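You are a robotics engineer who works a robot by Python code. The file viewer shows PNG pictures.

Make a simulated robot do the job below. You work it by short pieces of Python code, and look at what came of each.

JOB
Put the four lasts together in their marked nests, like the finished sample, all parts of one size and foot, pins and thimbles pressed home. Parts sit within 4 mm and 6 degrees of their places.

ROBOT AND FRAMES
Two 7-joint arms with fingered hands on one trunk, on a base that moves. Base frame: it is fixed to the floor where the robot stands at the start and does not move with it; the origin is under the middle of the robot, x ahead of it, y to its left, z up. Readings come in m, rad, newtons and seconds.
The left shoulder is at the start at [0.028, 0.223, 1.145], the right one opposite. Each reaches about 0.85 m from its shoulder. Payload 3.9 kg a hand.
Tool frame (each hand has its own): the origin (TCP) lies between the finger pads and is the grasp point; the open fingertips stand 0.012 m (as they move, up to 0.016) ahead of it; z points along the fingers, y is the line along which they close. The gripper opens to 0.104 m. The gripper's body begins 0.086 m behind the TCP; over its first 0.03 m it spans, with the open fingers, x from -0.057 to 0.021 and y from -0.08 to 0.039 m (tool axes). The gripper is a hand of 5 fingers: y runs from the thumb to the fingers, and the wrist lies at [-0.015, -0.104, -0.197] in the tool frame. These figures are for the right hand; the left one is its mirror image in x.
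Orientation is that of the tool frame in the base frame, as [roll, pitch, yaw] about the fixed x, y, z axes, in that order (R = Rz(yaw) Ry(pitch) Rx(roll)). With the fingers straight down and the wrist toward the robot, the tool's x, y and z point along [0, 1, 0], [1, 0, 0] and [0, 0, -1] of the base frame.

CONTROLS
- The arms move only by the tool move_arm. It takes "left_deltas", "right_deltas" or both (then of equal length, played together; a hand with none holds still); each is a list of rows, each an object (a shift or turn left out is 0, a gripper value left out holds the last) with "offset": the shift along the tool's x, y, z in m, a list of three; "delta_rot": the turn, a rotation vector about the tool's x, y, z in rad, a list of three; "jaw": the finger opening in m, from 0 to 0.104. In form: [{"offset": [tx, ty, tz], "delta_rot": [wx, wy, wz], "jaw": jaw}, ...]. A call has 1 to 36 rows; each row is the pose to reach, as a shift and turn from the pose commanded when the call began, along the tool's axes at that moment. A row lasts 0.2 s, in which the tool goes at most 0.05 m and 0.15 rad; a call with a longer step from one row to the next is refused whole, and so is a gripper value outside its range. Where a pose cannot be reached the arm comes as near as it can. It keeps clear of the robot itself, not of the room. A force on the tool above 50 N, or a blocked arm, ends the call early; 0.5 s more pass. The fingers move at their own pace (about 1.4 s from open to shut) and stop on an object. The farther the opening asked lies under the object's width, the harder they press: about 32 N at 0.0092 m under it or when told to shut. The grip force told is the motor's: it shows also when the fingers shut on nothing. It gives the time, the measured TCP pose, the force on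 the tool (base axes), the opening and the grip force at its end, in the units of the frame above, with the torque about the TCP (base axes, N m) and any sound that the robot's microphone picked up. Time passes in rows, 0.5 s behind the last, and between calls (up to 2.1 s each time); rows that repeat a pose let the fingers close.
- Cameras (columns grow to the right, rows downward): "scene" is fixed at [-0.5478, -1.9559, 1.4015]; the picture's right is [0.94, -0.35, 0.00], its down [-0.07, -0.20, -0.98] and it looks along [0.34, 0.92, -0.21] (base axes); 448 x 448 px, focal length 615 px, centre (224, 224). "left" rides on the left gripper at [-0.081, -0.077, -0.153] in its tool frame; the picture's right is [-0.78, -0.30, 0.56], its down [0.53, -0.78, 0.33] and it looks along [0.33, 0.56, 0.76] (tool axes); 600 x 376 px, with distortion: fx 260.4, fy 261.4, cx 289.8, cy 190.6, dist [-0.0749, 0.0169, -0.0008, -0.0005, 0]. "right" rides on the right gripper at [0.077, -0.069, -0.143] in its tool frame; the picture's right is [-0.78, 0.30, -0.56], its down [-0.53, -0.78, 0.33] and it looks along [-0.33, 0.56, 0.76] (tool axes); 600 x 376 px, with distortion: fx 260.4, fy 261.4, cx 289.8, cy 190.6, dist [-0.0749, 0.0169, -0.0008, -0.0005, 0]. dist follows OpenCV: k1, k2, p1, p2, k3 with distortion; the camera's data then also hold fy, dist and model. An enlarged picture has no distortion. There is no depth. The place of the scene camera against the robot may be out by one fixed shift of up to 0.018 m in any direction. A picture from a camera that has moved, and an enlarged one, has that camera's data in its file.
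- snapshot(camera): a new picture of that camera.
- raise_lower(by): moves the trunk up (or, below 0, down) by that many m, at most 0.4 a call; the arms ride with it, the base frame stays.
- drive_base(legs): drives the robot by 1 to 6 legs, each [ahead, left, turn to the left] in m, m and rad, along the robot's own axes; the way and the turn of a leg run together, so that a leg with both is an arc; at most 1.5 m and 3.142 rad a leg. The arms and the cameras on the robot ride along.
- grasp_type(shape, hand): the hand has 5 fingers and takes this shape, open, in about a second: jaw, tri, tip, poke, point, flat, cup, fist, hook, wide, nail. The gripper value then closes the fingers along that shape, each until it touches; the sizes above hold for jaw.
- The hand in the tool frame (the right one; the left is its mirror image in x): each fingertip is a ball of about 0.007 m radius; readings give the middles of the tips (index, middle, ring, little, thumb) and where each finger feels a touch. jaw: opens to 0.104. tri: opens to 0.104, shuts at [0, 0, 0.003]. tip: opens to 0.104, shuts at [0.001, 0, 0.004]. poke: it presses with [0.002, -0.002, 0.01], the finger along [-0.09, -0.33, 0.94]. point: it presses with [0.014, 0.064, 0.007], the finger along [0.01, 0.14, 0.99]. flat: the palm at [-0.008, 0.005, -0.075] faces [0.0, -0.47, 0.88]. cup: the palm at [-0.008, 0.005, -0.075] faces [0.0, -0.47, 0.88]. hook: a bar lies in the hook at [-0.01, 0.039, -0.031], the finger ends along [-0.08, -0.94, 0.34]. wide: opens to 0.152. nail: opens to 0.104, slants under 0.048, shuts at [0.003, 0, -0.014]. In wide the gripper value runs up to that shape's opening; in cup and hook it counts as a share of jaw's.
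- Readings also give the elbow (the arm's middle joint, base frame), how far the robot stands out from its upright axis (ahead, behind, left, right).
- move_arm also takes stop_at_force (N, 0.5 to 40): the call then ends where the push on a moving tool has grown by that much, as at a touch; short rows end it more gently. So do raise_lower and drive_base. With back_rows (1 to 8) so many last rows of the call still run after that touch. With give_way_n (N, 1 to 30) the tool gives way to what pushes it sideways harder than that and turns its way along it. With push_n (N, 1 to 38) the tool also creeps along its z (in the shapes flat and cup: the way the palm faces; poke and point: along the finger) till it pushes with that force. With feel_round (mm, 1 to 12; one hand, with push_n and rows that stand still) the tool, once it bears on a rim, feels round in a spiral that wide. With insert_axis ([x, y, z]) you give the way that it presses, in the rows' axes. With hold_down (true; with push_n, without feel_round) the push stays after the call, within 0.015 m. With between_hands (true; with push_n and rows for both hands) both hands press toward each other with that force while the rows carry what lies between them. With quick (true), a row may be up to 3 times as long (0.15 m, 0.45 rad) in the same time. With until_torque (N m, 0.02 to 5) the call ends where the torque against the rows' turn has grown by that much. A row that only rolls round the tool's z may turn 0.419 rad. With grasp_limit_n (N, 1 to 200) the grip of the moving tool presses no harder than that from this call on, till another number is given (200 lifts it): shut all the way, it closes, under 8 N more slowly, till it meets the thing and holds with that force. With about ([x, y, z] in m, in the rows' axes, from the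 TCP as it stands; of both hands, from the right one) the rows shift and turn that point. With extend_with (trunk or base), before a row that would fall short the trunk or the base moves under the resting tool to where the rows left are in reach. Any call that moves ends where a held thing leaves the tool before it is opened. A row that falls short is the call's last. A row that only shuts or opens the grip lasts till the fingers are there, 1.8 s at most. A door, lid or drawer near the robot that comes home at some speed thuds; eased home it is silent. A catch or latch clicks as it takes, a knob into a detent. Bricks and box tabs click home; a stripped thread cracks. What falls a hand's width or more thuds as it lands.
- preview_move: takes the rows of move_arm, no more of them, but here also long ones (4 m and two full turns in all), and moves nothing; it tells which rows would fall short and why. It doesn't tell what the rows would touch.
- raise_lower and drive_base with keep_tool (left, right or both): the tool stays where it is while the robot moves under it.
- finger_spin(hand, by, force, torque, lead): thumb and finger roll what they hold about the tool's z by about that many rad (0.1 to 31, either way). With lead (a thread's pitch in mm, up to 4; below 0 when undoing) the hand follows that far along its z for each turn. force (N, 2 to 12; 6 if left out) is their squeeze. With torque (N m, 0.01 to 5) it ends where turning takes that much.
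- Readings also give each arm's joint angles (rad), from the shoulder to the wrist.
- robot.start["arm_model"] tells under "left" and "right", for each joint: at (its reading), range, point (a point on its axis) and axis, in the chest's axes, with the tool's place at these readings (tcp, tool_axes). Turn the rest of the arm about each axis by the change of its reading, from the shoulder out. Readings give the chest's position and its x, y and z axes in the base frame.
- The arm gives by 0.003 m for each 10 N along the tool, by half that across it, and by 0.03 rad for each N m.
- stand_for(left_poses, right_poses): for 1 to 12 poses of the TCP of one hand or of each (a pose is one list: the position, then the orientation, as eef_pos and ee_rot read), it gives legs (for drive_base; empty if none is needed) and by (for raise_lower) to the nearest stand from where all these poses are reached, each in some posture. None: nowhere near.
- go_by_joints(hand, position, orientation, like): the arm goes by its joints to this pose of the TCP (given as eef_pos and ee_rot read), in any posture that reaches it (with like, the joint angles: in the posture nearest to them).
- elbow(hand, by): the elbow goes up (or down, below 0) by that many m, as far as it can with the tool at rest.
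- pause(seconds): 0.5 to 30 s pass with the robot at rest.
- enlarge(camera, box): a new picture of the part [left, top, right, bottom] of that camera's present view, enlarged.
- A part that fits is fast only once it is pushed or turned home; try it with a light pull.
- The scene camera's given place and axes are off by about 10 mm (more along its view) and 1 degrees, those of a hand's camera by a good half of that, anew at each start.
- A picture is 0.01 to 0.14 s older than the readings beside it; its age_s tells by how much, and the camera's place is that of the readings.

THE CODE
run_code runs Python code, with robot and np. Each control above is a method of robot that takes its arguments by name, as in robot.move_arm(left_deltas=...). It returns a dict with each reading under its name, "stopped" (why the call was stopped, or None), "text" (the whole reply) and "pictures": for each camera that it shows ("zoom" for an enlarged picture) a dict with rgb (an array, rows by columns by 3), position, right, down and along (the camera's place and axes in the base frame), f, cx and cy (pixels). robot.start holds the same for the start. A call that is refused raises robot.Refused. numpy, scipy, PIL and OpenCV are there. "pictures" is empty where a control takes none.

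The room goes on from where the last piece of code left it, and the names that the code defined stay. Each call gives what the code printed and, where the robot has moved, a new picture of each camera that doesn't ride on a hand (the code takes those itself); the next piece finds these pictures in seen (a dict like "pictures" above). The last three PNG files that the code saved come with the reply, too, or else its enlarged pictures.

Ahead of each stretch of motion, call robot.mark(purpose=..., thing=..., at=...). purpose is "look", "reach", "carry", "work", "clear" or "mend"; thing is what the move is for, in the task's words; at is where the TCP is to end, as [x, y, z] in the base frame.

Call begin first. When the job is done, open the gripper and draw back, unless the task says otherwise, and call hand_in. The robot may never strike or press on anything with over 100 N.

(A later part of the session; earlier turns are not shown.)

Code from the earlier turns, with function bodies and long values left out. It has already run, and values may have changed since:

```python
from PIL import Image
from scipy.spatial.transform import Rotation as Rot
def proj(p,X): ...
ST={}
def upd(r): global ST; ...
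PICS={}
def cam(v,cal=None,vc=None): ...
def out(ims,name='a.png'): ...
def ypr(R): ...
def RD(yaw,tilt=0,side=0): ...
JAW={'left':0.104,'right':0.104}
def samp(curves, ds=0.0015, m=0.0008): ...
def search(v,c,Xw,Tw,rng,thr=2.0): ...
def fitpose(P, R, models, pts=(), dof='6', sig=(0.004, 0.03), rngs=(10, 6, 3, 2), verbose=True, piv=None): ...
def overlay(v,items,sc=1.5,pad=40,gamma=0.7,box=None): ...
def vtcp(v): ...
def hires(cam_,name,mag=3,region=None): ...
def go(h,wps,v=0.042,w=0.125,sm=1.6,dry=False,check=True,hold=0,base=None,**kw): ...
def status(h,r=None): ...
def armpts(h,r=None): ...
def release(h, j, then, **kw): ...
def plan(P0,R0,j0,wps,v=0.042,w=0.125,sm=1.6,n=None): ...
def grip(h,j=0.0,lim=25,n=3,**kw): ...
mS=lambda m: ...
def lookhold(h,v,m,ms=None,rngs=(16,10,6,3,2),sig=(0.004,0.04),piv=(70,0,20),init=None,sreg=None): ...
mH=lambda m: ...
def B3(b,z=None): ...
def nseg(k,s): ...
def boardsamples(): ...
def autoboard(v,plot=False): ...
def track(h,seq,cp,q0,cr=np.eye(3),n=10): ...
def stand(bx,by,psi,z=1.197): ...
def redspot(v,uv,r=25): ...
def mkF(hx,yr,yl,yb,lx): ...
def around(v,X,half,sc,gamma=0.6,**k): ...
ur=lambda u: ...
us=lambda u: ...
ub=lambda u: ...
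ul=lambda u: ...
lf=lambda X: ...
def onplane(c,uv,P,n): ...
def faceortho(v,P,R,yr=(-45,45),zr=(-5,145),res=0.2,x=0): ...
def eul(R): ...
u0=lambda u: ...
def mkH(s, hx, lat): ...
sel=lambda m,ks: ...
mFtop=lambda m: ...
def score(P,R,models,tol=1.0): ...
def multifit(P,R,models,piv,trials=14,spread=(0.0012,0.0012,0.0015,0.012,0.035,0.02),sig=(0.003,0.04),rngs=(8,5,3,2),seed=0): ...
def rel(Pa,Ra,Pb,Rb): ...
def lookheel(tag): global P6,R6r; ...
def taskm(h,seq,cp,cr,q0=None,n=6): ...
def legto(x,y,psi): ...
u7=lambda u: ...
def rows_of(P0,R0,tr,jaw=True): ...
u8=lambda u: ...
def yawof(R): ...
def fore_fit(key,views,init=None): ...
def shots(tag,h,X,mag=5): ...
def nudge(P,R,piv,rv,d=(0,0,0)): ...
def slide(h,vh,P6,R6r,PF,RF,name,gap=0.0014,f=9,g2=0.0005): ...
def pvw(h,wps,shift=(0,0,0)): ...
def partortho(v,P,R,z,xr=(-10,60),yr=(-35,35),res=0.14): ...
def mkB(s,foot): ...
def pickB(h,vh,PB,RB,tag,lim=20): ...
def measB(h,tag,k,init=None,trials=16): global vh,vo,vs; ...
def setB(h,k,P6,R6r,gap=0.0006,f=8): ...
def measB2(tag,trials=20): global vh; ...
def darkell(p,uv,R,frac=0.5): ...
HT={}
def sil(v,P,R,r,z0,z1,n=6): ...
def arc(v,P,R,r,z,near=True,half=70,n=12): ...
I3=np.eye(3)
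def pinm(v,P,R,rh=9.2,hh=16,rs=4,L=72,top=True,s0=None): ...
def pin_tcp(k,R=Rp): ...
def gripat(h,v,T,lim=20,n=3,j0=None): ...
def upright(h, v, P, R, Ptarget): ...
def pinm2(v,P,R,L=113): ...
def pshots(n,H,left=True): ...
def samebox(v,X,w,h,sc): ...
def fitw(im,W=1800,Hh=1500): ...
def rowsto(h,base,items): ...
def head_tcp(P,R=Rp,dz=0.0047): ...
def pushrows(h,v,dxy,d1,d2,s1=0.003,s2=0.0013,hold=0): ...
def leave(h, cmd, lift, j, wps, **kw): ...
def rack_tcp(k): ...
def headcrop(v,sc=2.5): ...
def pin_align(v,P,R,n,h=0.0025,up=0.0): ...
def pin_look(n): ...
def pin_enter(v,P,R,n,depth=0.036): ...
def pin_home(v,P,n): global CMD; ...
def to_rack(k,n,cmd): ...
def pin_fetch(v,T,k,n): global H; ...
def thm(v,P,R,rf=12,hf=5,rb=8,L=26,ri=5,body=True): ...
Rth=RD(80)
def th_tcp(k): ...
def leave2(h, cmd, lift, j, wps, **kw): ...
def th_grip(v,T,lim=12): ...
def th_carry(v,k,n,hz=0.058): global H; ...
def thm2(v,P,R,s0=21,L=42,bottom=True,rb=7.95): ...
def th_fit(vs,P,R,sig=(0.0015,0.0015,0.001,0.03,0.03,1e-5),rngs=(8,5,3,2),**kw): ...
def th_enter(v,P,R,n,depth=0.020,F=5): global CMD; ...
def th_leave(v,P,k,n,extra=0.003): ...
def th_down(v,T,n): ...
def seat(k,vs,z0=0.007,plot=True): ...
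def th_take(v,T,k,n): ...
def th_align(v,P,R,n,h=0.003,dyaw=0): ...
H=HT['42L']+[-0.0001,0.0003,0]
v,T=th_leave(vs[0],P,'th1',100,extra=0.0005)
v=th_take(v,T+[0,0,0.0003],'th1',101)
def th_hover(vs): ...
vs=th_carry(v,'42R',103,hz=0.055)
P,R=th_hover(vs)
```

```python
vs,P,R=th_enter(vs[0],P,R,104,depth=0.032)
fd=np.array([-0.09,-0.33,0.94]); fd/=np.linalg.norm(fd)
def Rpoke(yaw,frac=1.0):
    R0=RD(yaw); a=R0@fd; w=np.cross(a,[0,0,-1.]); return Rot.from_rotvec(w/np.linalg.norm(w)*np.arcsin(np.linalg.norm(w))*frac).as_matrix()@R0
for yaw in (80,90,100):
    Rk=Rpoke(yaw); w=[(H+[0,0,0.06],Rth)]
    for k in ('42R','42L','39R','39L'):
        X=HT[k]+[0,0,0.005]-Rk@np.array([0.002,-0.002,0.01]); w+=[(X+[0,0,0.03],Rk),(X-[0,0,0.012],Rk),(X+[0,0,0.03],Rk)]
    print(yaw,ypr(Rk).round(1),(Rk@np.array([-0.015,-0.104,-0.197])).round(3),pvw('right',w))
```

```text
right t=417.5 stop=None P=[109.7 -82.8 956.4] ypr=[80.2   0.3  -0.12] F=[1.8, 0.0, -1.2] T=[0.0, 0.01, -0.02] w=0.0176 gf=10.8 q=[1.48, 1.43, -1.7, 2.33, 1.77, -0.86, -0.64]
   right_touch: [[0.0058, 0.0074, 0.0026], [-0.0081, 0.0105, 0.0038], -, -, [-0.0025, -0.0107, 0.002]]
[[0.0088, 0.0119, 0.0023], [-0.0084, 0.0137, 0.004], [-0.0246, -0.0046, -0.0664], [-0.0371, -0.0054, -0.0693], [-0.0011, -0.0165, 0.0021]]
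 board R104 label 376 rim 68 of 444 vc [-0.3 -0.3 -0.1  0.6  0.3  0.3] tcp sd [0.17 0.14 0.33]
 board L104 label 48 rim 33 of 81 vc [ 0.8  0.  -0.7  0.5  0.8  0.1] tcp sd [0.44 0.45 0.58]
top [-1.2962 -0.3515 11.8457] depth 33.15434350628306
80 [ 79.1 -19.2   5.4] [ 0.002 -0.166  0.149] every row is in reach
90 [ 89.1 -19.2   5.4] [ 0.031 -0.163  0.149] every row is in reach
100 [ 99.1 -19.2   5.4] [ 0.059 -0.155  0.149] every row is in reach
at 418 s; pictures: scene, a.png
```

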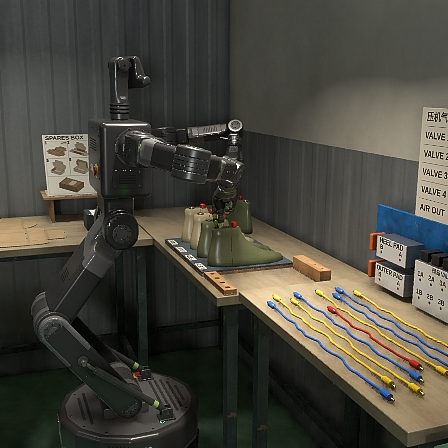

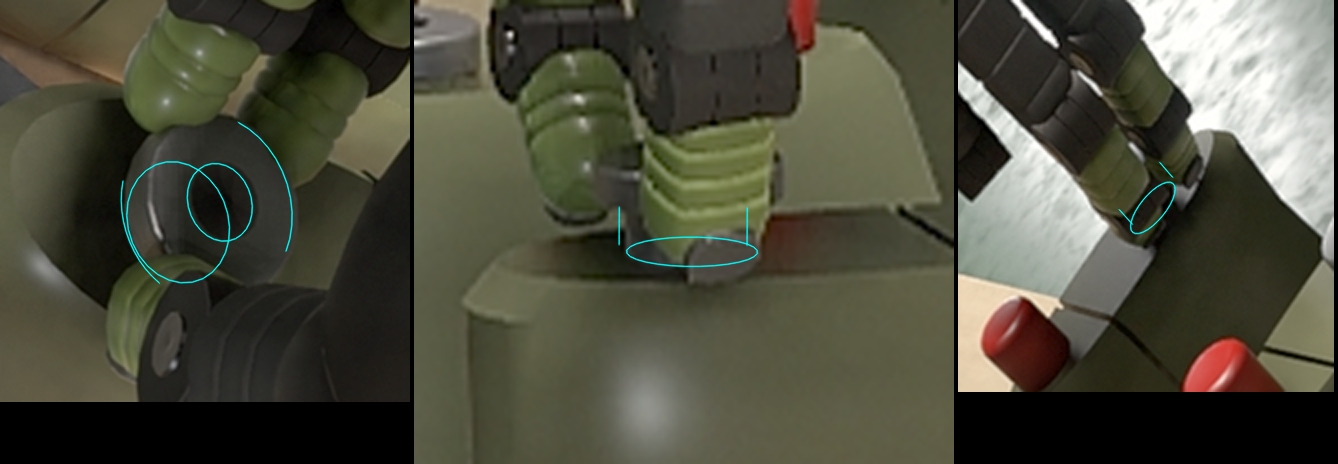

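```python
Rk=Rpoke(90); tipk=np.array([0.002,-0.002,0.01])
b=vtcp(vs[0]); P1=b[0]+[0.001,0.0002,0]
Tk=H+[0,0,0.045]-Rk@tipk
robot.mark(purpose='clear',thing='thimble',at=Tk.tolist())
tr=plan(P1,b[1],0.036,[(P1+[0,0,0.022],b[1],0.036,0.015),(Tk,Rk,0.036)],sm=0.8)
rows=rowsto('right',b,[(P1,b[1],0.0),(P1,b[1],0.036)]+list(tr))
r=upd(robot.move_arm(right_deltas=rows)); JAW['right']=0.036; status('right',r)
robot.mark(purpose='reach',thing='thimble',at=(H+[0,0,0.006]-Rk@tipk).tolist())
r=upd(robot.grasp_type(shape='poke',hand='right')); status('right',r); print(r['right_fingertips'],r['right_shape'])
hires('right','R105'); autoboard('R105'); hires('scene','S105',6,[178,165,262,240]); hires('left','L105',4,[0,0,400,200]); autoboard('L105')
Image.fromarray(fitw(PICS['S105']['rgb'].repeat(1,0),1500)).save('b.png')
out([fitw(PICS['R105']['rgb'],1500)])
```

```text
right t=420.3 stop=None P=[115.9 -84.9 997.2] ypr=[ 89.07 -19.11   5.22] F=[0.3, -1.0, -0.6] T=[-0.01, -0.02, 0.0] w=0.0375 gf=0.0 q=[1.42, 1.46, -1.62, 2.11, 2.42, -0.98, -1.28]
right t=421.9 stop=None P=[114.7 -84.7 997.2] ypr=[ 89.04 -18.95   5.22] F=[0.9, 0.0, 0.6] T=[0.0, -0.02, 0.02] w=0.0003 gf=0.2 q=[1.42, 1.46, -1.62, 2.11, 2.42, -0.98, -1.28]
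[[0.0016, 0.0028, 0.0037], [-0.0084, -0.003, -0.0424], [-0.0254, -0.0076, -0.05], [-0.0386, -0.0089, -0.0573], [0.0118, -0.0004, -0.0398]] poke
 board R105 label 376 rim 38 of 417 vc [-0.2 -0.2 -0.4  0.6  0.6  0.5] tcp sd [0.2  0.19 0.4 ]
 board L105 label 48 rim 29 of 78 vc [ 0.8 -0.1 -0.6  0.6  0.8  0.2] tcp sd [0.45 0.46 0.58]
at 422 s; pictures: scene, b.png, a.png
```

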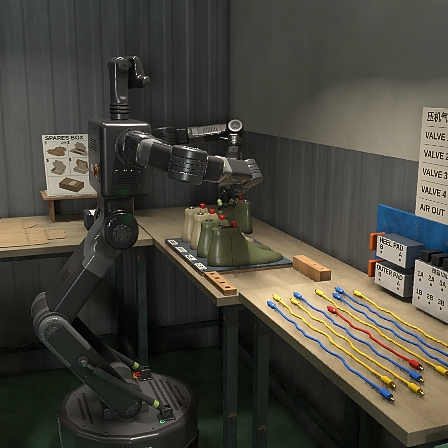

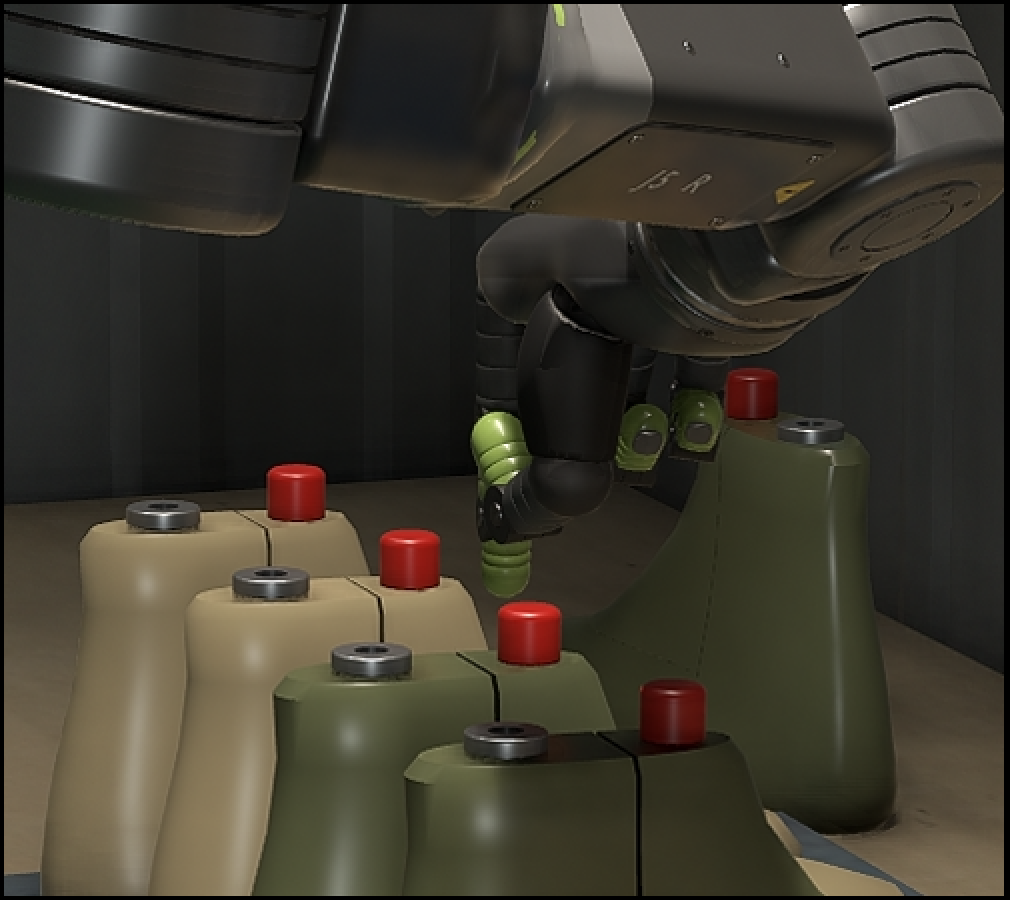

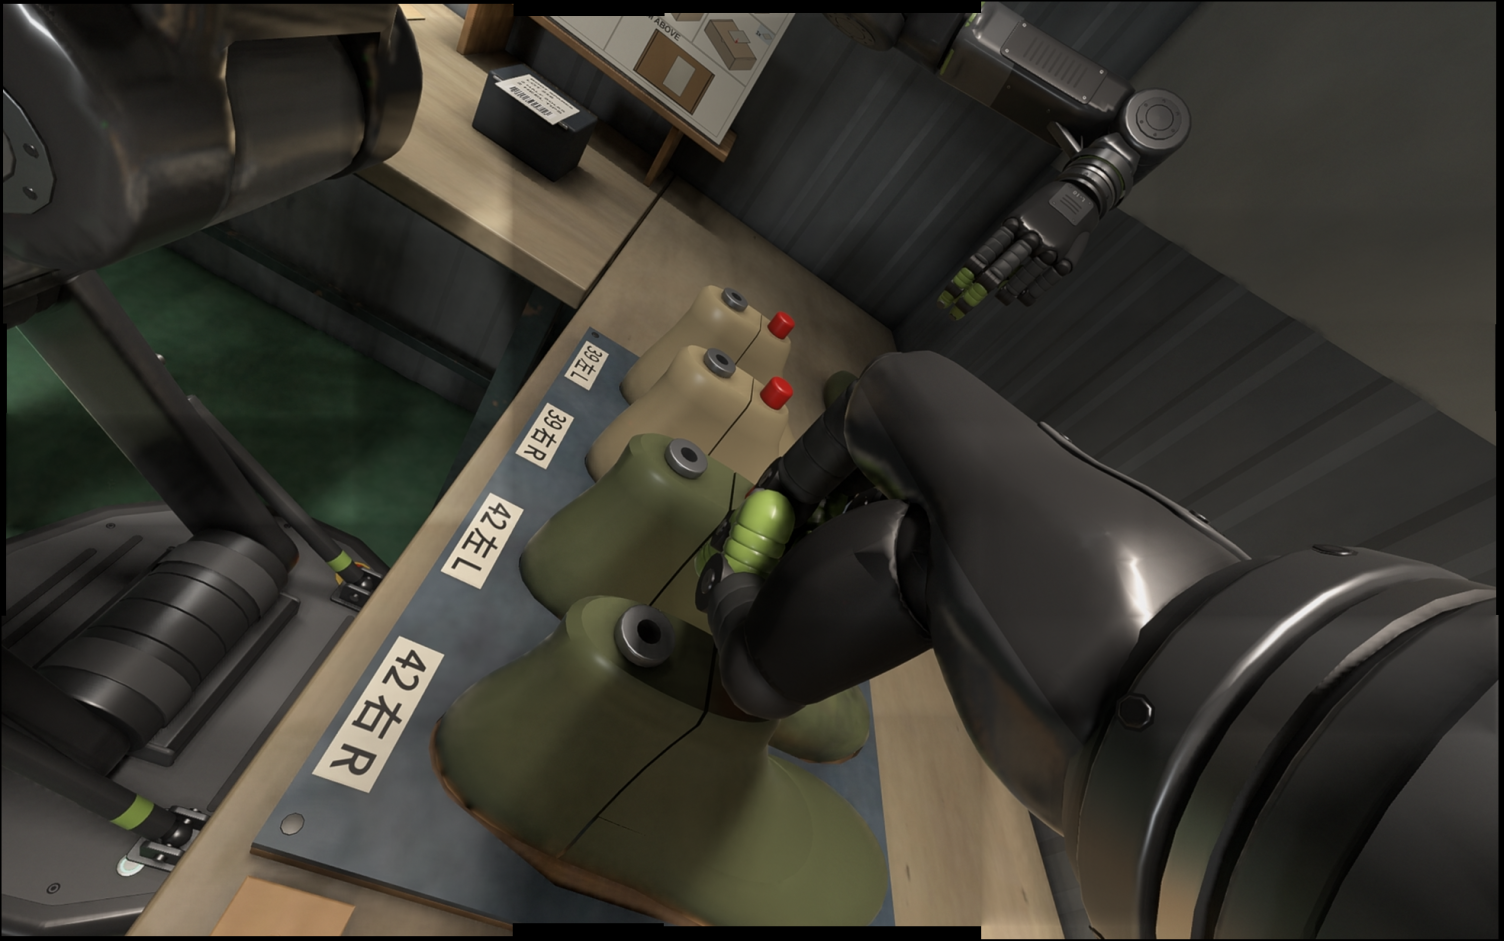

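```python
SE={k:seat(k,['S105','L105','R105']) for k in HT}
ballk=np.array([0.002,0.0013,0.0035])
def press(k,v,n,F=22,deep=0.010):
    b=vtcp(v); C=SE[k]+[0,-0.0005,0.005]; T=C-Rk@ballk; z0=b[0][2]-T[2]
    robot.mark(purpose='work',thing='thimble',at=T.tolist())
    zs=list(np.linspace(z0,0.004,max(2,int((z0-0.004)/0.005)+2))[1:])+list(np.arange(0.0025,-deep-1e-6,-0.00125))
    it=[(np.r_[(T+(b[0]-T)*max(0,0.5-0.5*i))[:2],T[2]+z],Rk,0.0) for i,z in enumerate(zs)]; it+=[it[-1]]*2
    rows=rowsto('right',b,it)
    for x in rows: x.pop('jaw')
    r=upd(robot.move_arm(right_deltas=rows,stop_at_force=F)); status('right',r); print(r['right_fingertips'][0],len(rows))
    vs=['R%d'%n,'S%d'%n,'L%d'%n]; hires('right',vs[0]); autoboard(vs[0]); hires('scene',vs[1],6,[178,165,262,240]); hires('left',vs[2],4,[0,0,400,200]); autoboard(vs[2])
    print('ball-thimble',(vtcp(vs[0])[0]+vtcp(vs[0])[1]@np.array(r['right_fingertips'][0])-SE[k])*1000)
    Pq=HT[k]+[0,0,0.005]
    out([overlay(vv,[(Pq,I3,thm(vv,Pq,I3,body=False)[1:])],sc,pad=pd) for vv,sc,pd in zip(vs,(2,5,3),(90,40,60))])
    return vs,r,(it[-1][0],Rk)
vs,r,CMD=press('42R','R105',106)
```

```text
39L thimble top - hole [0.32 0.17 6.17]
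39R thimble top - hole [-0.13  0.03  6.2 ]
42L thimble top - hole [0.14 0.32 6.24]
42R thimble top - hole [-0.05 -0.15  6.12]
right t=426.6 stop=None P=[115.4 -85.4 957.7] ypr=[ 89.27 -19.63   5.28] F=[0.2, -2.5, 19.6] T=[0.06, -0.07, -0.02] w=0.0003 gf=0.2 q=[1.32, 1.43, -1.66, 2.06, 2.43, -0.93, -1.4]
   right_mean force: [0.93, -3.08, 19.61] | right_touch: [[-0.0023, 0.0018, 0.0094], -, -, -, -] | heard: snap
[0.0022, -0.0017, 0.003] 21
 board R106 label 376 rim 34 of 415 vc [-0.8  0.6 -0.7  0.2  0.3 -0.2] tcp sd [0.17 0.2  0.39]
 board L106 label 49 rim 31 of 81 vc [ 0.9  0.2 -0.5  0.1  0.9 -0.2] tcp sd [0.44 0.46 0.58]
ball-thimble [ 0.6175 -3.6225  4.0824]
at 427 s; pictures: scene, a.png
```

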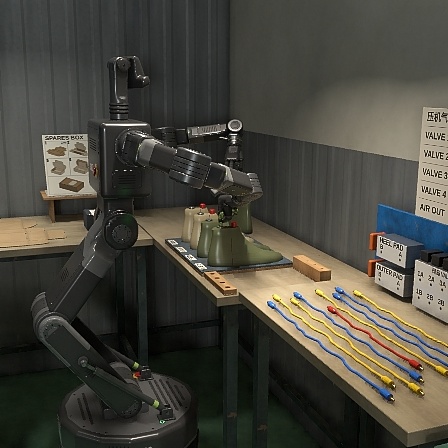

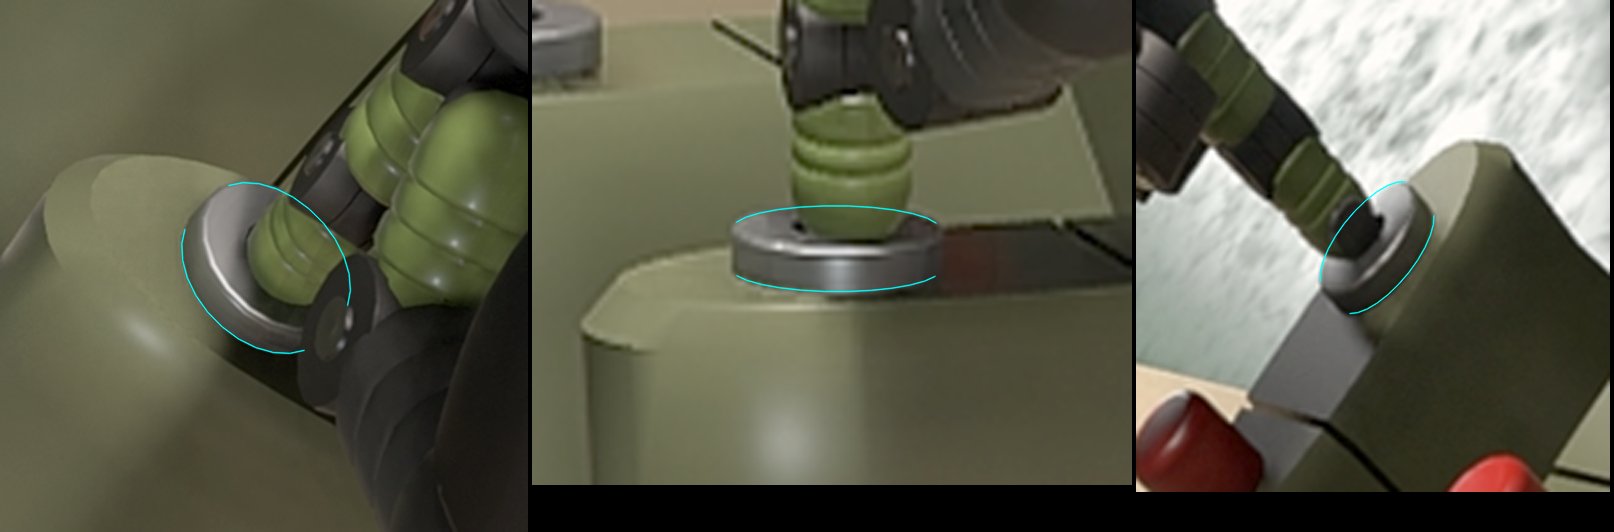

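```python
def hop(cmd,k,n):
    T=SE[k]+[0,0,0.005]-Rk@ballk; P0=cmd[0]
    robot.mark(purpose='reach',thing='thimble',at=(T+[0,0,0.01]).tolist())
    go('right',[(P0+[0,0,0.026],Rk,None,0.012),((P0+T)/2*[1,1,0]+[0,0,T[2]+0.024],Rk,None,0.03),(T+[0,-0.004,0.018],Rk,None,0.03),(T+[0,0,0.010],Rk,None,0.012)],base=cmd,sm=0.8)
    v='R%d'%n; hires('right',v); autoboard(v); print('hover',(vtcp(v)[0]-T)*1000,ST['right_fingertips'][0]); return v
v=hop(CMD,'42L',107)
vs,r,CMD=press('42L',v,108)
```

```text
right t=428.6 stop=None P=[114.2  27.2 968.2] ypr=[ 89.25 -19.2    5.67] F=[-0.3, 0.2, -0.8] T=[-0.03, 0.01, 0.0] w=0.0003 gf=0.0 q=[1.38, 1.17, -1.69, 2.2, 2.17, -0.66, -0.98]
   err mm [ 1.4 -0.1  0.5] deg [-0.05  0.24  0.26]
 board R107 label 308 rim 13 of 321 vc [-0.2 -0.8 -0.4  0.7 -0.3  0. ] tcp sd [0.19 0.17 0.33]
hover [ 0.6812  0.154  11.159 ] [0.002, 0.0006, 0.0041]
right t=432.1 stop=None P=[113.   27.5 957. ] ypr=[ 88.93 -19.57   4.89] F=[-0.1, -0.5, 18.7] T=[0.09, -0.04, 0.04] w=0.0003 gf=0.0 q=[1.36, 1.17, -1.72, 2.19, 2.17, -0.62, -1.02]
   right_mean force: [0.3, -1.84, 19.21] | right_touch: [[-0.0026, 0.0036, 0.0084], -, -, -, -] | heard: snap
[0.0021, 0.0003, 0.0023] 15
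 board R108 label 309 rim 19 of 328 vc [ 0.3  0.1 -0.6  0.1  0.5 -0.2] tcp sd [0.17 0.16 0.32]
 board L108 label 49 rim 31 of 81 vc [ 0.5 -0.3 -0.3  0.1  0.7 -0.3] tcp sd [0.44 0.45 0.57]
ball-thimble [ 0.4562 -1.5253  5.5077]
at 432 s; pictures: scene, a.png
```

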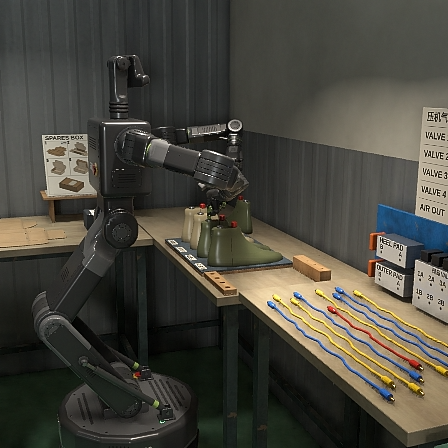

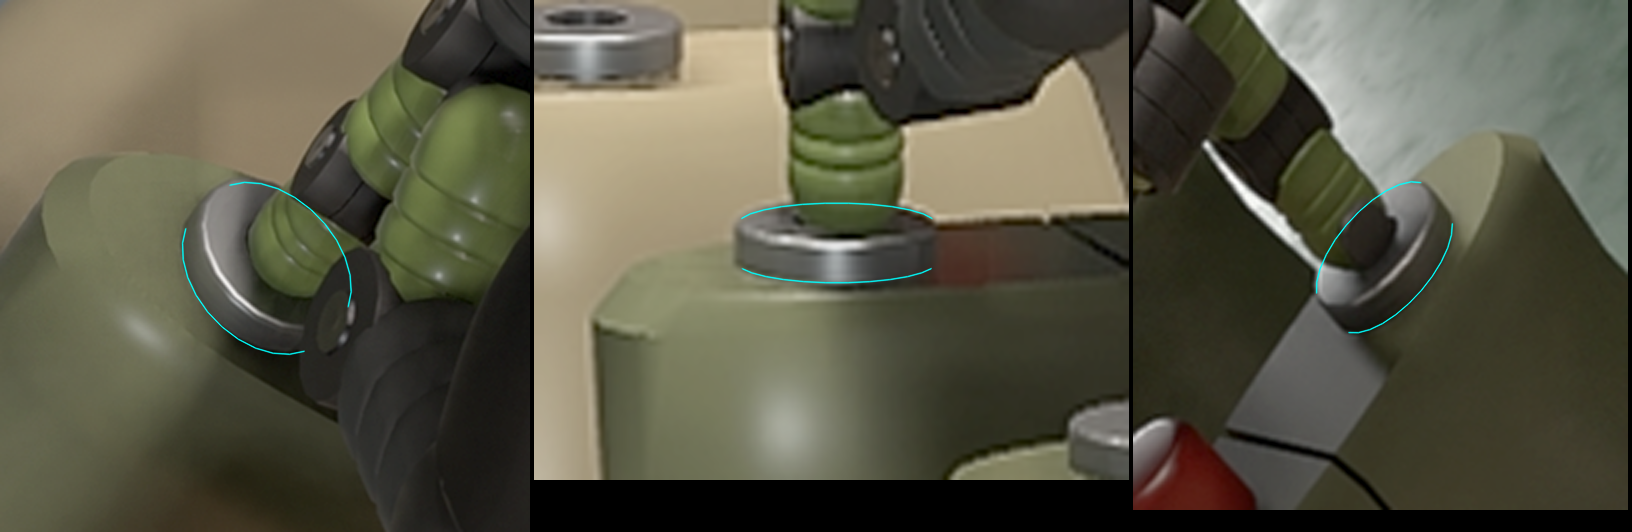

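```python
v=hop(CMD,'39R',109)
vs,r,CMD=press('39R',v,110)
```

```text
right t=434.6 stop=None P=[121.2 143.5 969.4] ypr=[ 89.06 -19.35   5.2 ] F=[0.9, -0.5, 0.3] T=[0.0, 0.02, 0.01] w=0.0003 gf=0.2 q=[1.56, 0.78, -1.88, 2.17, 1.85, -0.37, -0.48]
   err mm [1.4 0.2 1.6] deg [ 0.1  -0.21 -0.08]
 board R109 label 213 rim 12 of 232 vc [-0.5 -0.6  0.   0.1 -0.1  0.1] tcp sd [0.18 0.2  0.36]
hover [ 0.699   0.5382 11.7317] [0.0034, 0.0001, 0.0026]
right t=437.8 stop=None P=[119.3 143.  955.2] ypr=[ 89.07 -19.63   5.24] F=[0.6, -2.3, 18.5] T=[0.03, 0.05, 0.03] w=0.0003 gf=0.0 q=[1.51, 0.78, -1.89, 2.16, 1.84, -0.36, -0.51]
   right_mean force: [-0.59, -1.27, 18.96] | right_touch: [[0.002, 0.001, 0.0061], -, -, -, -] | heard: snap
[0.0017, 0.0005, 0.0027] 15
 board R110 label 217 rim 16 of 243 vc [-0.3  0.4 -0.3 -0.8  0.  -0.6] tcp sd [0.17 0.19 0.35]
 board L110 label 49 rim 34 of 83 vc [ 0.3  0.2 -0.2 -0.4  0.2 -0.1] tcp sd [0.44 0.44 0.57]
ball-thimble [-0.2301 -1.8998  2.7174]
at 438 s; pictures: scene, a.png
```

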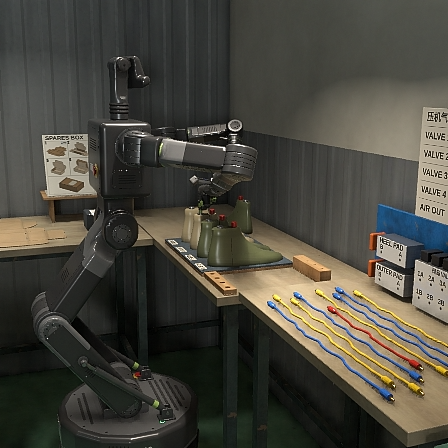

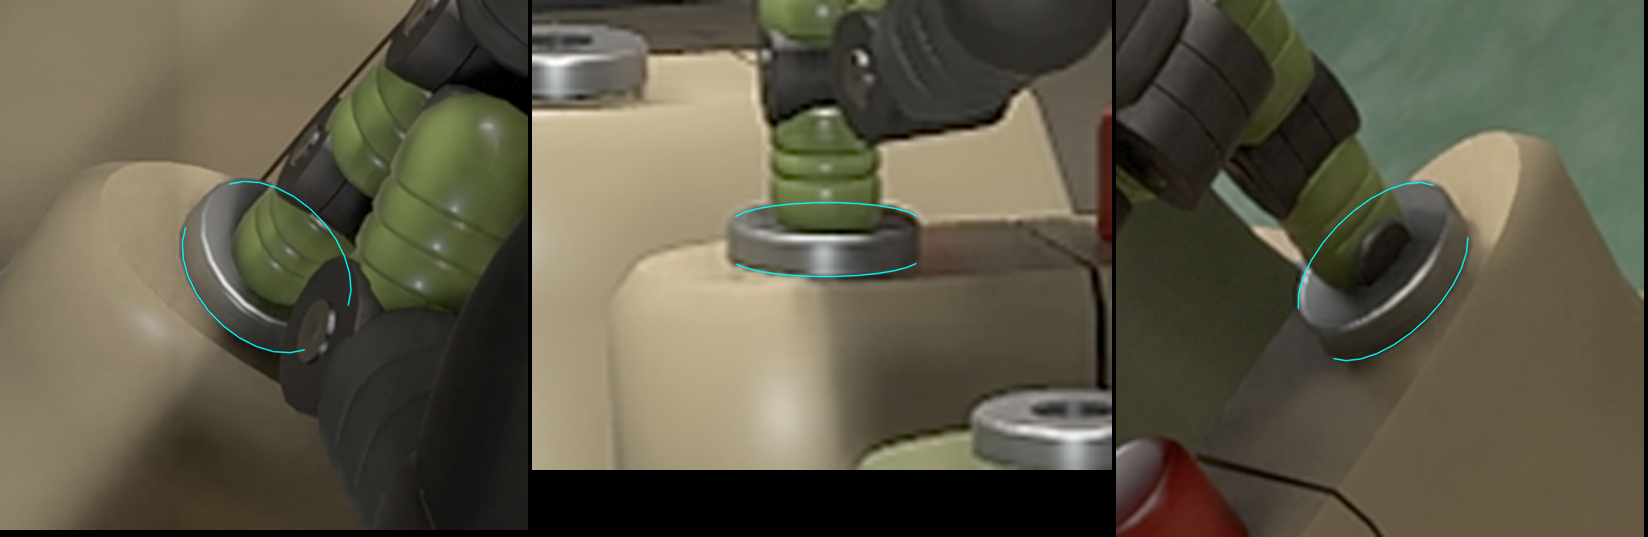

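```python
v=hop(CMD,'39L',111)
vs,r,CMD=press('39L',v,112)
```

```text
right t=439.9 stop=None P=[120.7 257.9 966.7] ypr=[ 89.02 -19.37   5.52] F=[0.7, -0.4, -0.4] T=[0.0, 0.04, 0.02] w=0.0003 gf=0.1 q=[1.66, 0.36, -1.98, 2.02, 1.39, -0.21, 0.18]
   err mm [ 0.3  0.6 -1. ] deg [ 0.12  0.1  -0.02]
 board R111 label 121 rim 5 of 127 vc [-1.1  0.3 -0.9 -0.3 -1.2 -0.1] tcp sd [0.19 0.25 0.48]
hover [-0.7775 -0.4539  8.6443] [0.0021, 0.0016, 0.0032]
right t=443.2 stop=None P=[120.4 257.8 957. ] ypr=[ 89.08 -20.11   5.32] F=[1.0, -1.6, 16.5] T=[0.11, 0.03, 0.0] w=0.0003 gf=0.0 q=[1.62, 0.36, -1.98, 2.0, 1.36, -0.2, 0.18]
   right_mean force: [0.87, -2.0, 17.93] | right_touch: [[0.0026, 0.0036, 0.0107], -, -, -, -] | heard: snap
[0.002, 0.0003, 0.0033] 14
 board R112 label 121 rim 9 of 130 vc [-0.2  0.2 -0.2 -0.1 -0.3 -0.5] tcp sd [0.18 0.24 0.47]
 board L112 label 39 rim 28 of 69 vc [ 0.4  0.2 -0.1 -0.3  0.4 -0.1] tcp sd [0.44 0.46 0.58]
ball-thimble [-0.1033 -0.8471  4.0459]
at 443 s; pictures: scene, a.png
```

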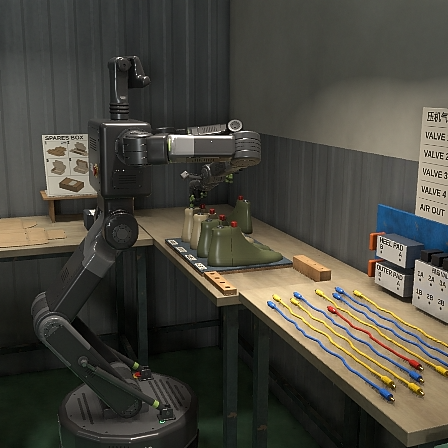

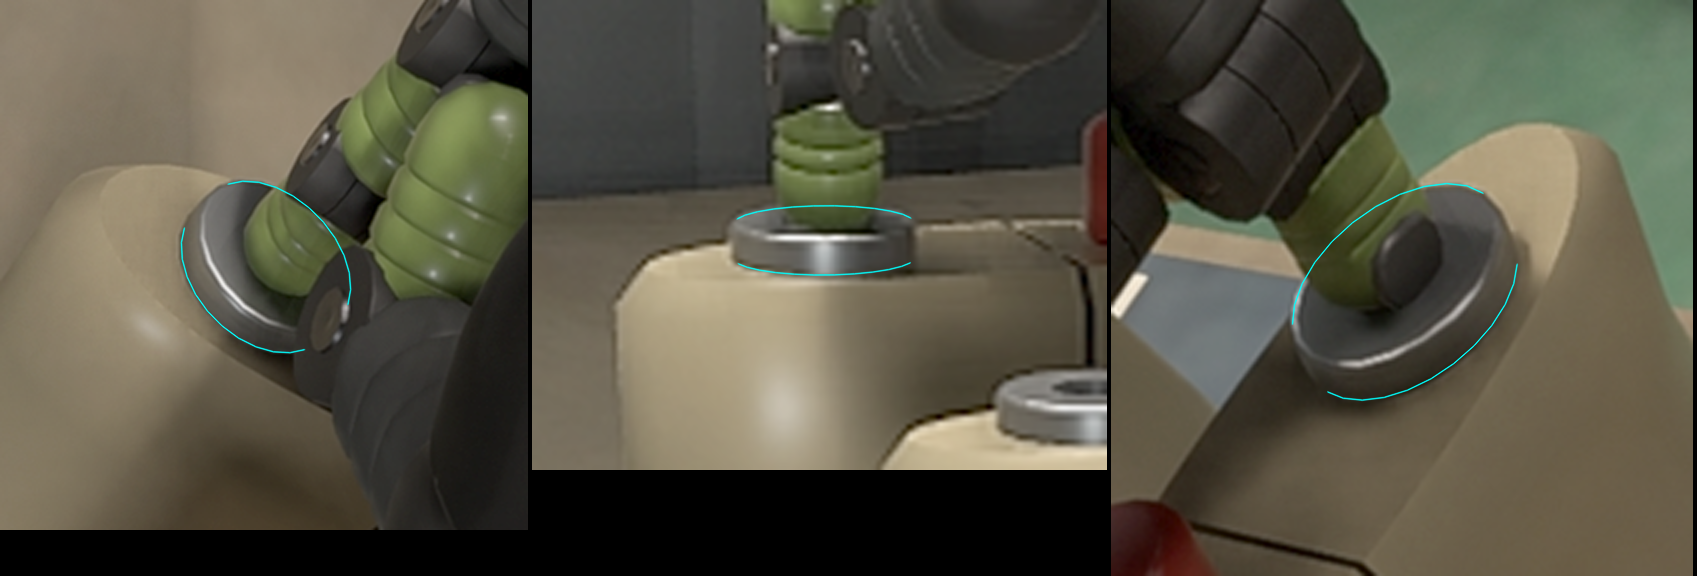

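```python
Tend=np.array([0.17,-0.26,1.10])
robot.mark(purpose='clear',thing='lasts',at=Tend.tolist())
P0=CMD[0]
go('right',[(P0+[0,0,0.03],Rk,None,0.014),(P0+[0.01,-0.03,0.085],Rk,None),(np.array([0.16,-0.05,1.09]),Rpoke(90,0.6),None),(Tend,Rpoke(90,0.4),None)],base=CMD,sm=1.0)
r=upd(robot.grasp_type(shape='jaw',hand='right')); status('right',r); JAW['right']=r['right_grip_width']
hires('right','R113'); autoboard('R113'); hires('scene','S113',6,[160,185,340,305]); hires('left','L113',4,[0,0,440,300]); autoboard('L113')
Image.fromarray(fitw(PICS['S113']['rgb'],1700)).save('a.png')
Image.fromarray(fitw(PICS['R113']['rgb'],1800)).save('b.png')
Image.fromarray(fitw(PICS['L113']['rgb'],1800)).save('c.png')
```

```text
right t=447.7 stop=None P=[ 170.3 -260.7 1100.1] ypr=[89.65 -7.67  2.19] F=[0.9, -0.4, -0.3] T=[-0.02, 0.01, -0.02] w=0.0003 gf=0.0 q=[1.67, 1.47, -1.46, 1.62, 2.37, -1.63, -1.3]
   err mm [ 0.3 -0.7  0.1] deg [-0.04  0.07 -0.2 ]
right t=448.6 stop=None P=[ 170.8 -260.8 1101.4] ypr=[89.65 -7.7   2.22] F=[-0.2, 0.0, -0.4] T=[-0.01, 0.0, -0.03] w=0.0989 gf=0.0 q=[1.67, 1.47, -1.46, 1.62, 2.37, -1.63, -1.3]
 board R113 label 376 rim 52 of 428 vc [-0.9 -1.1  0.4  0.1 -0.7 -0.4] tcp sd [0.32 0.32 0.59]
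 board L113 label 101 rim 32 of 134 vc [ 0.8  0.3 -0.1 -0.5  1.  -0.4] tcp sd [0.42 0.43 0.55]
at 449 s; pictures: scene, a.png, b.png, c.png
```

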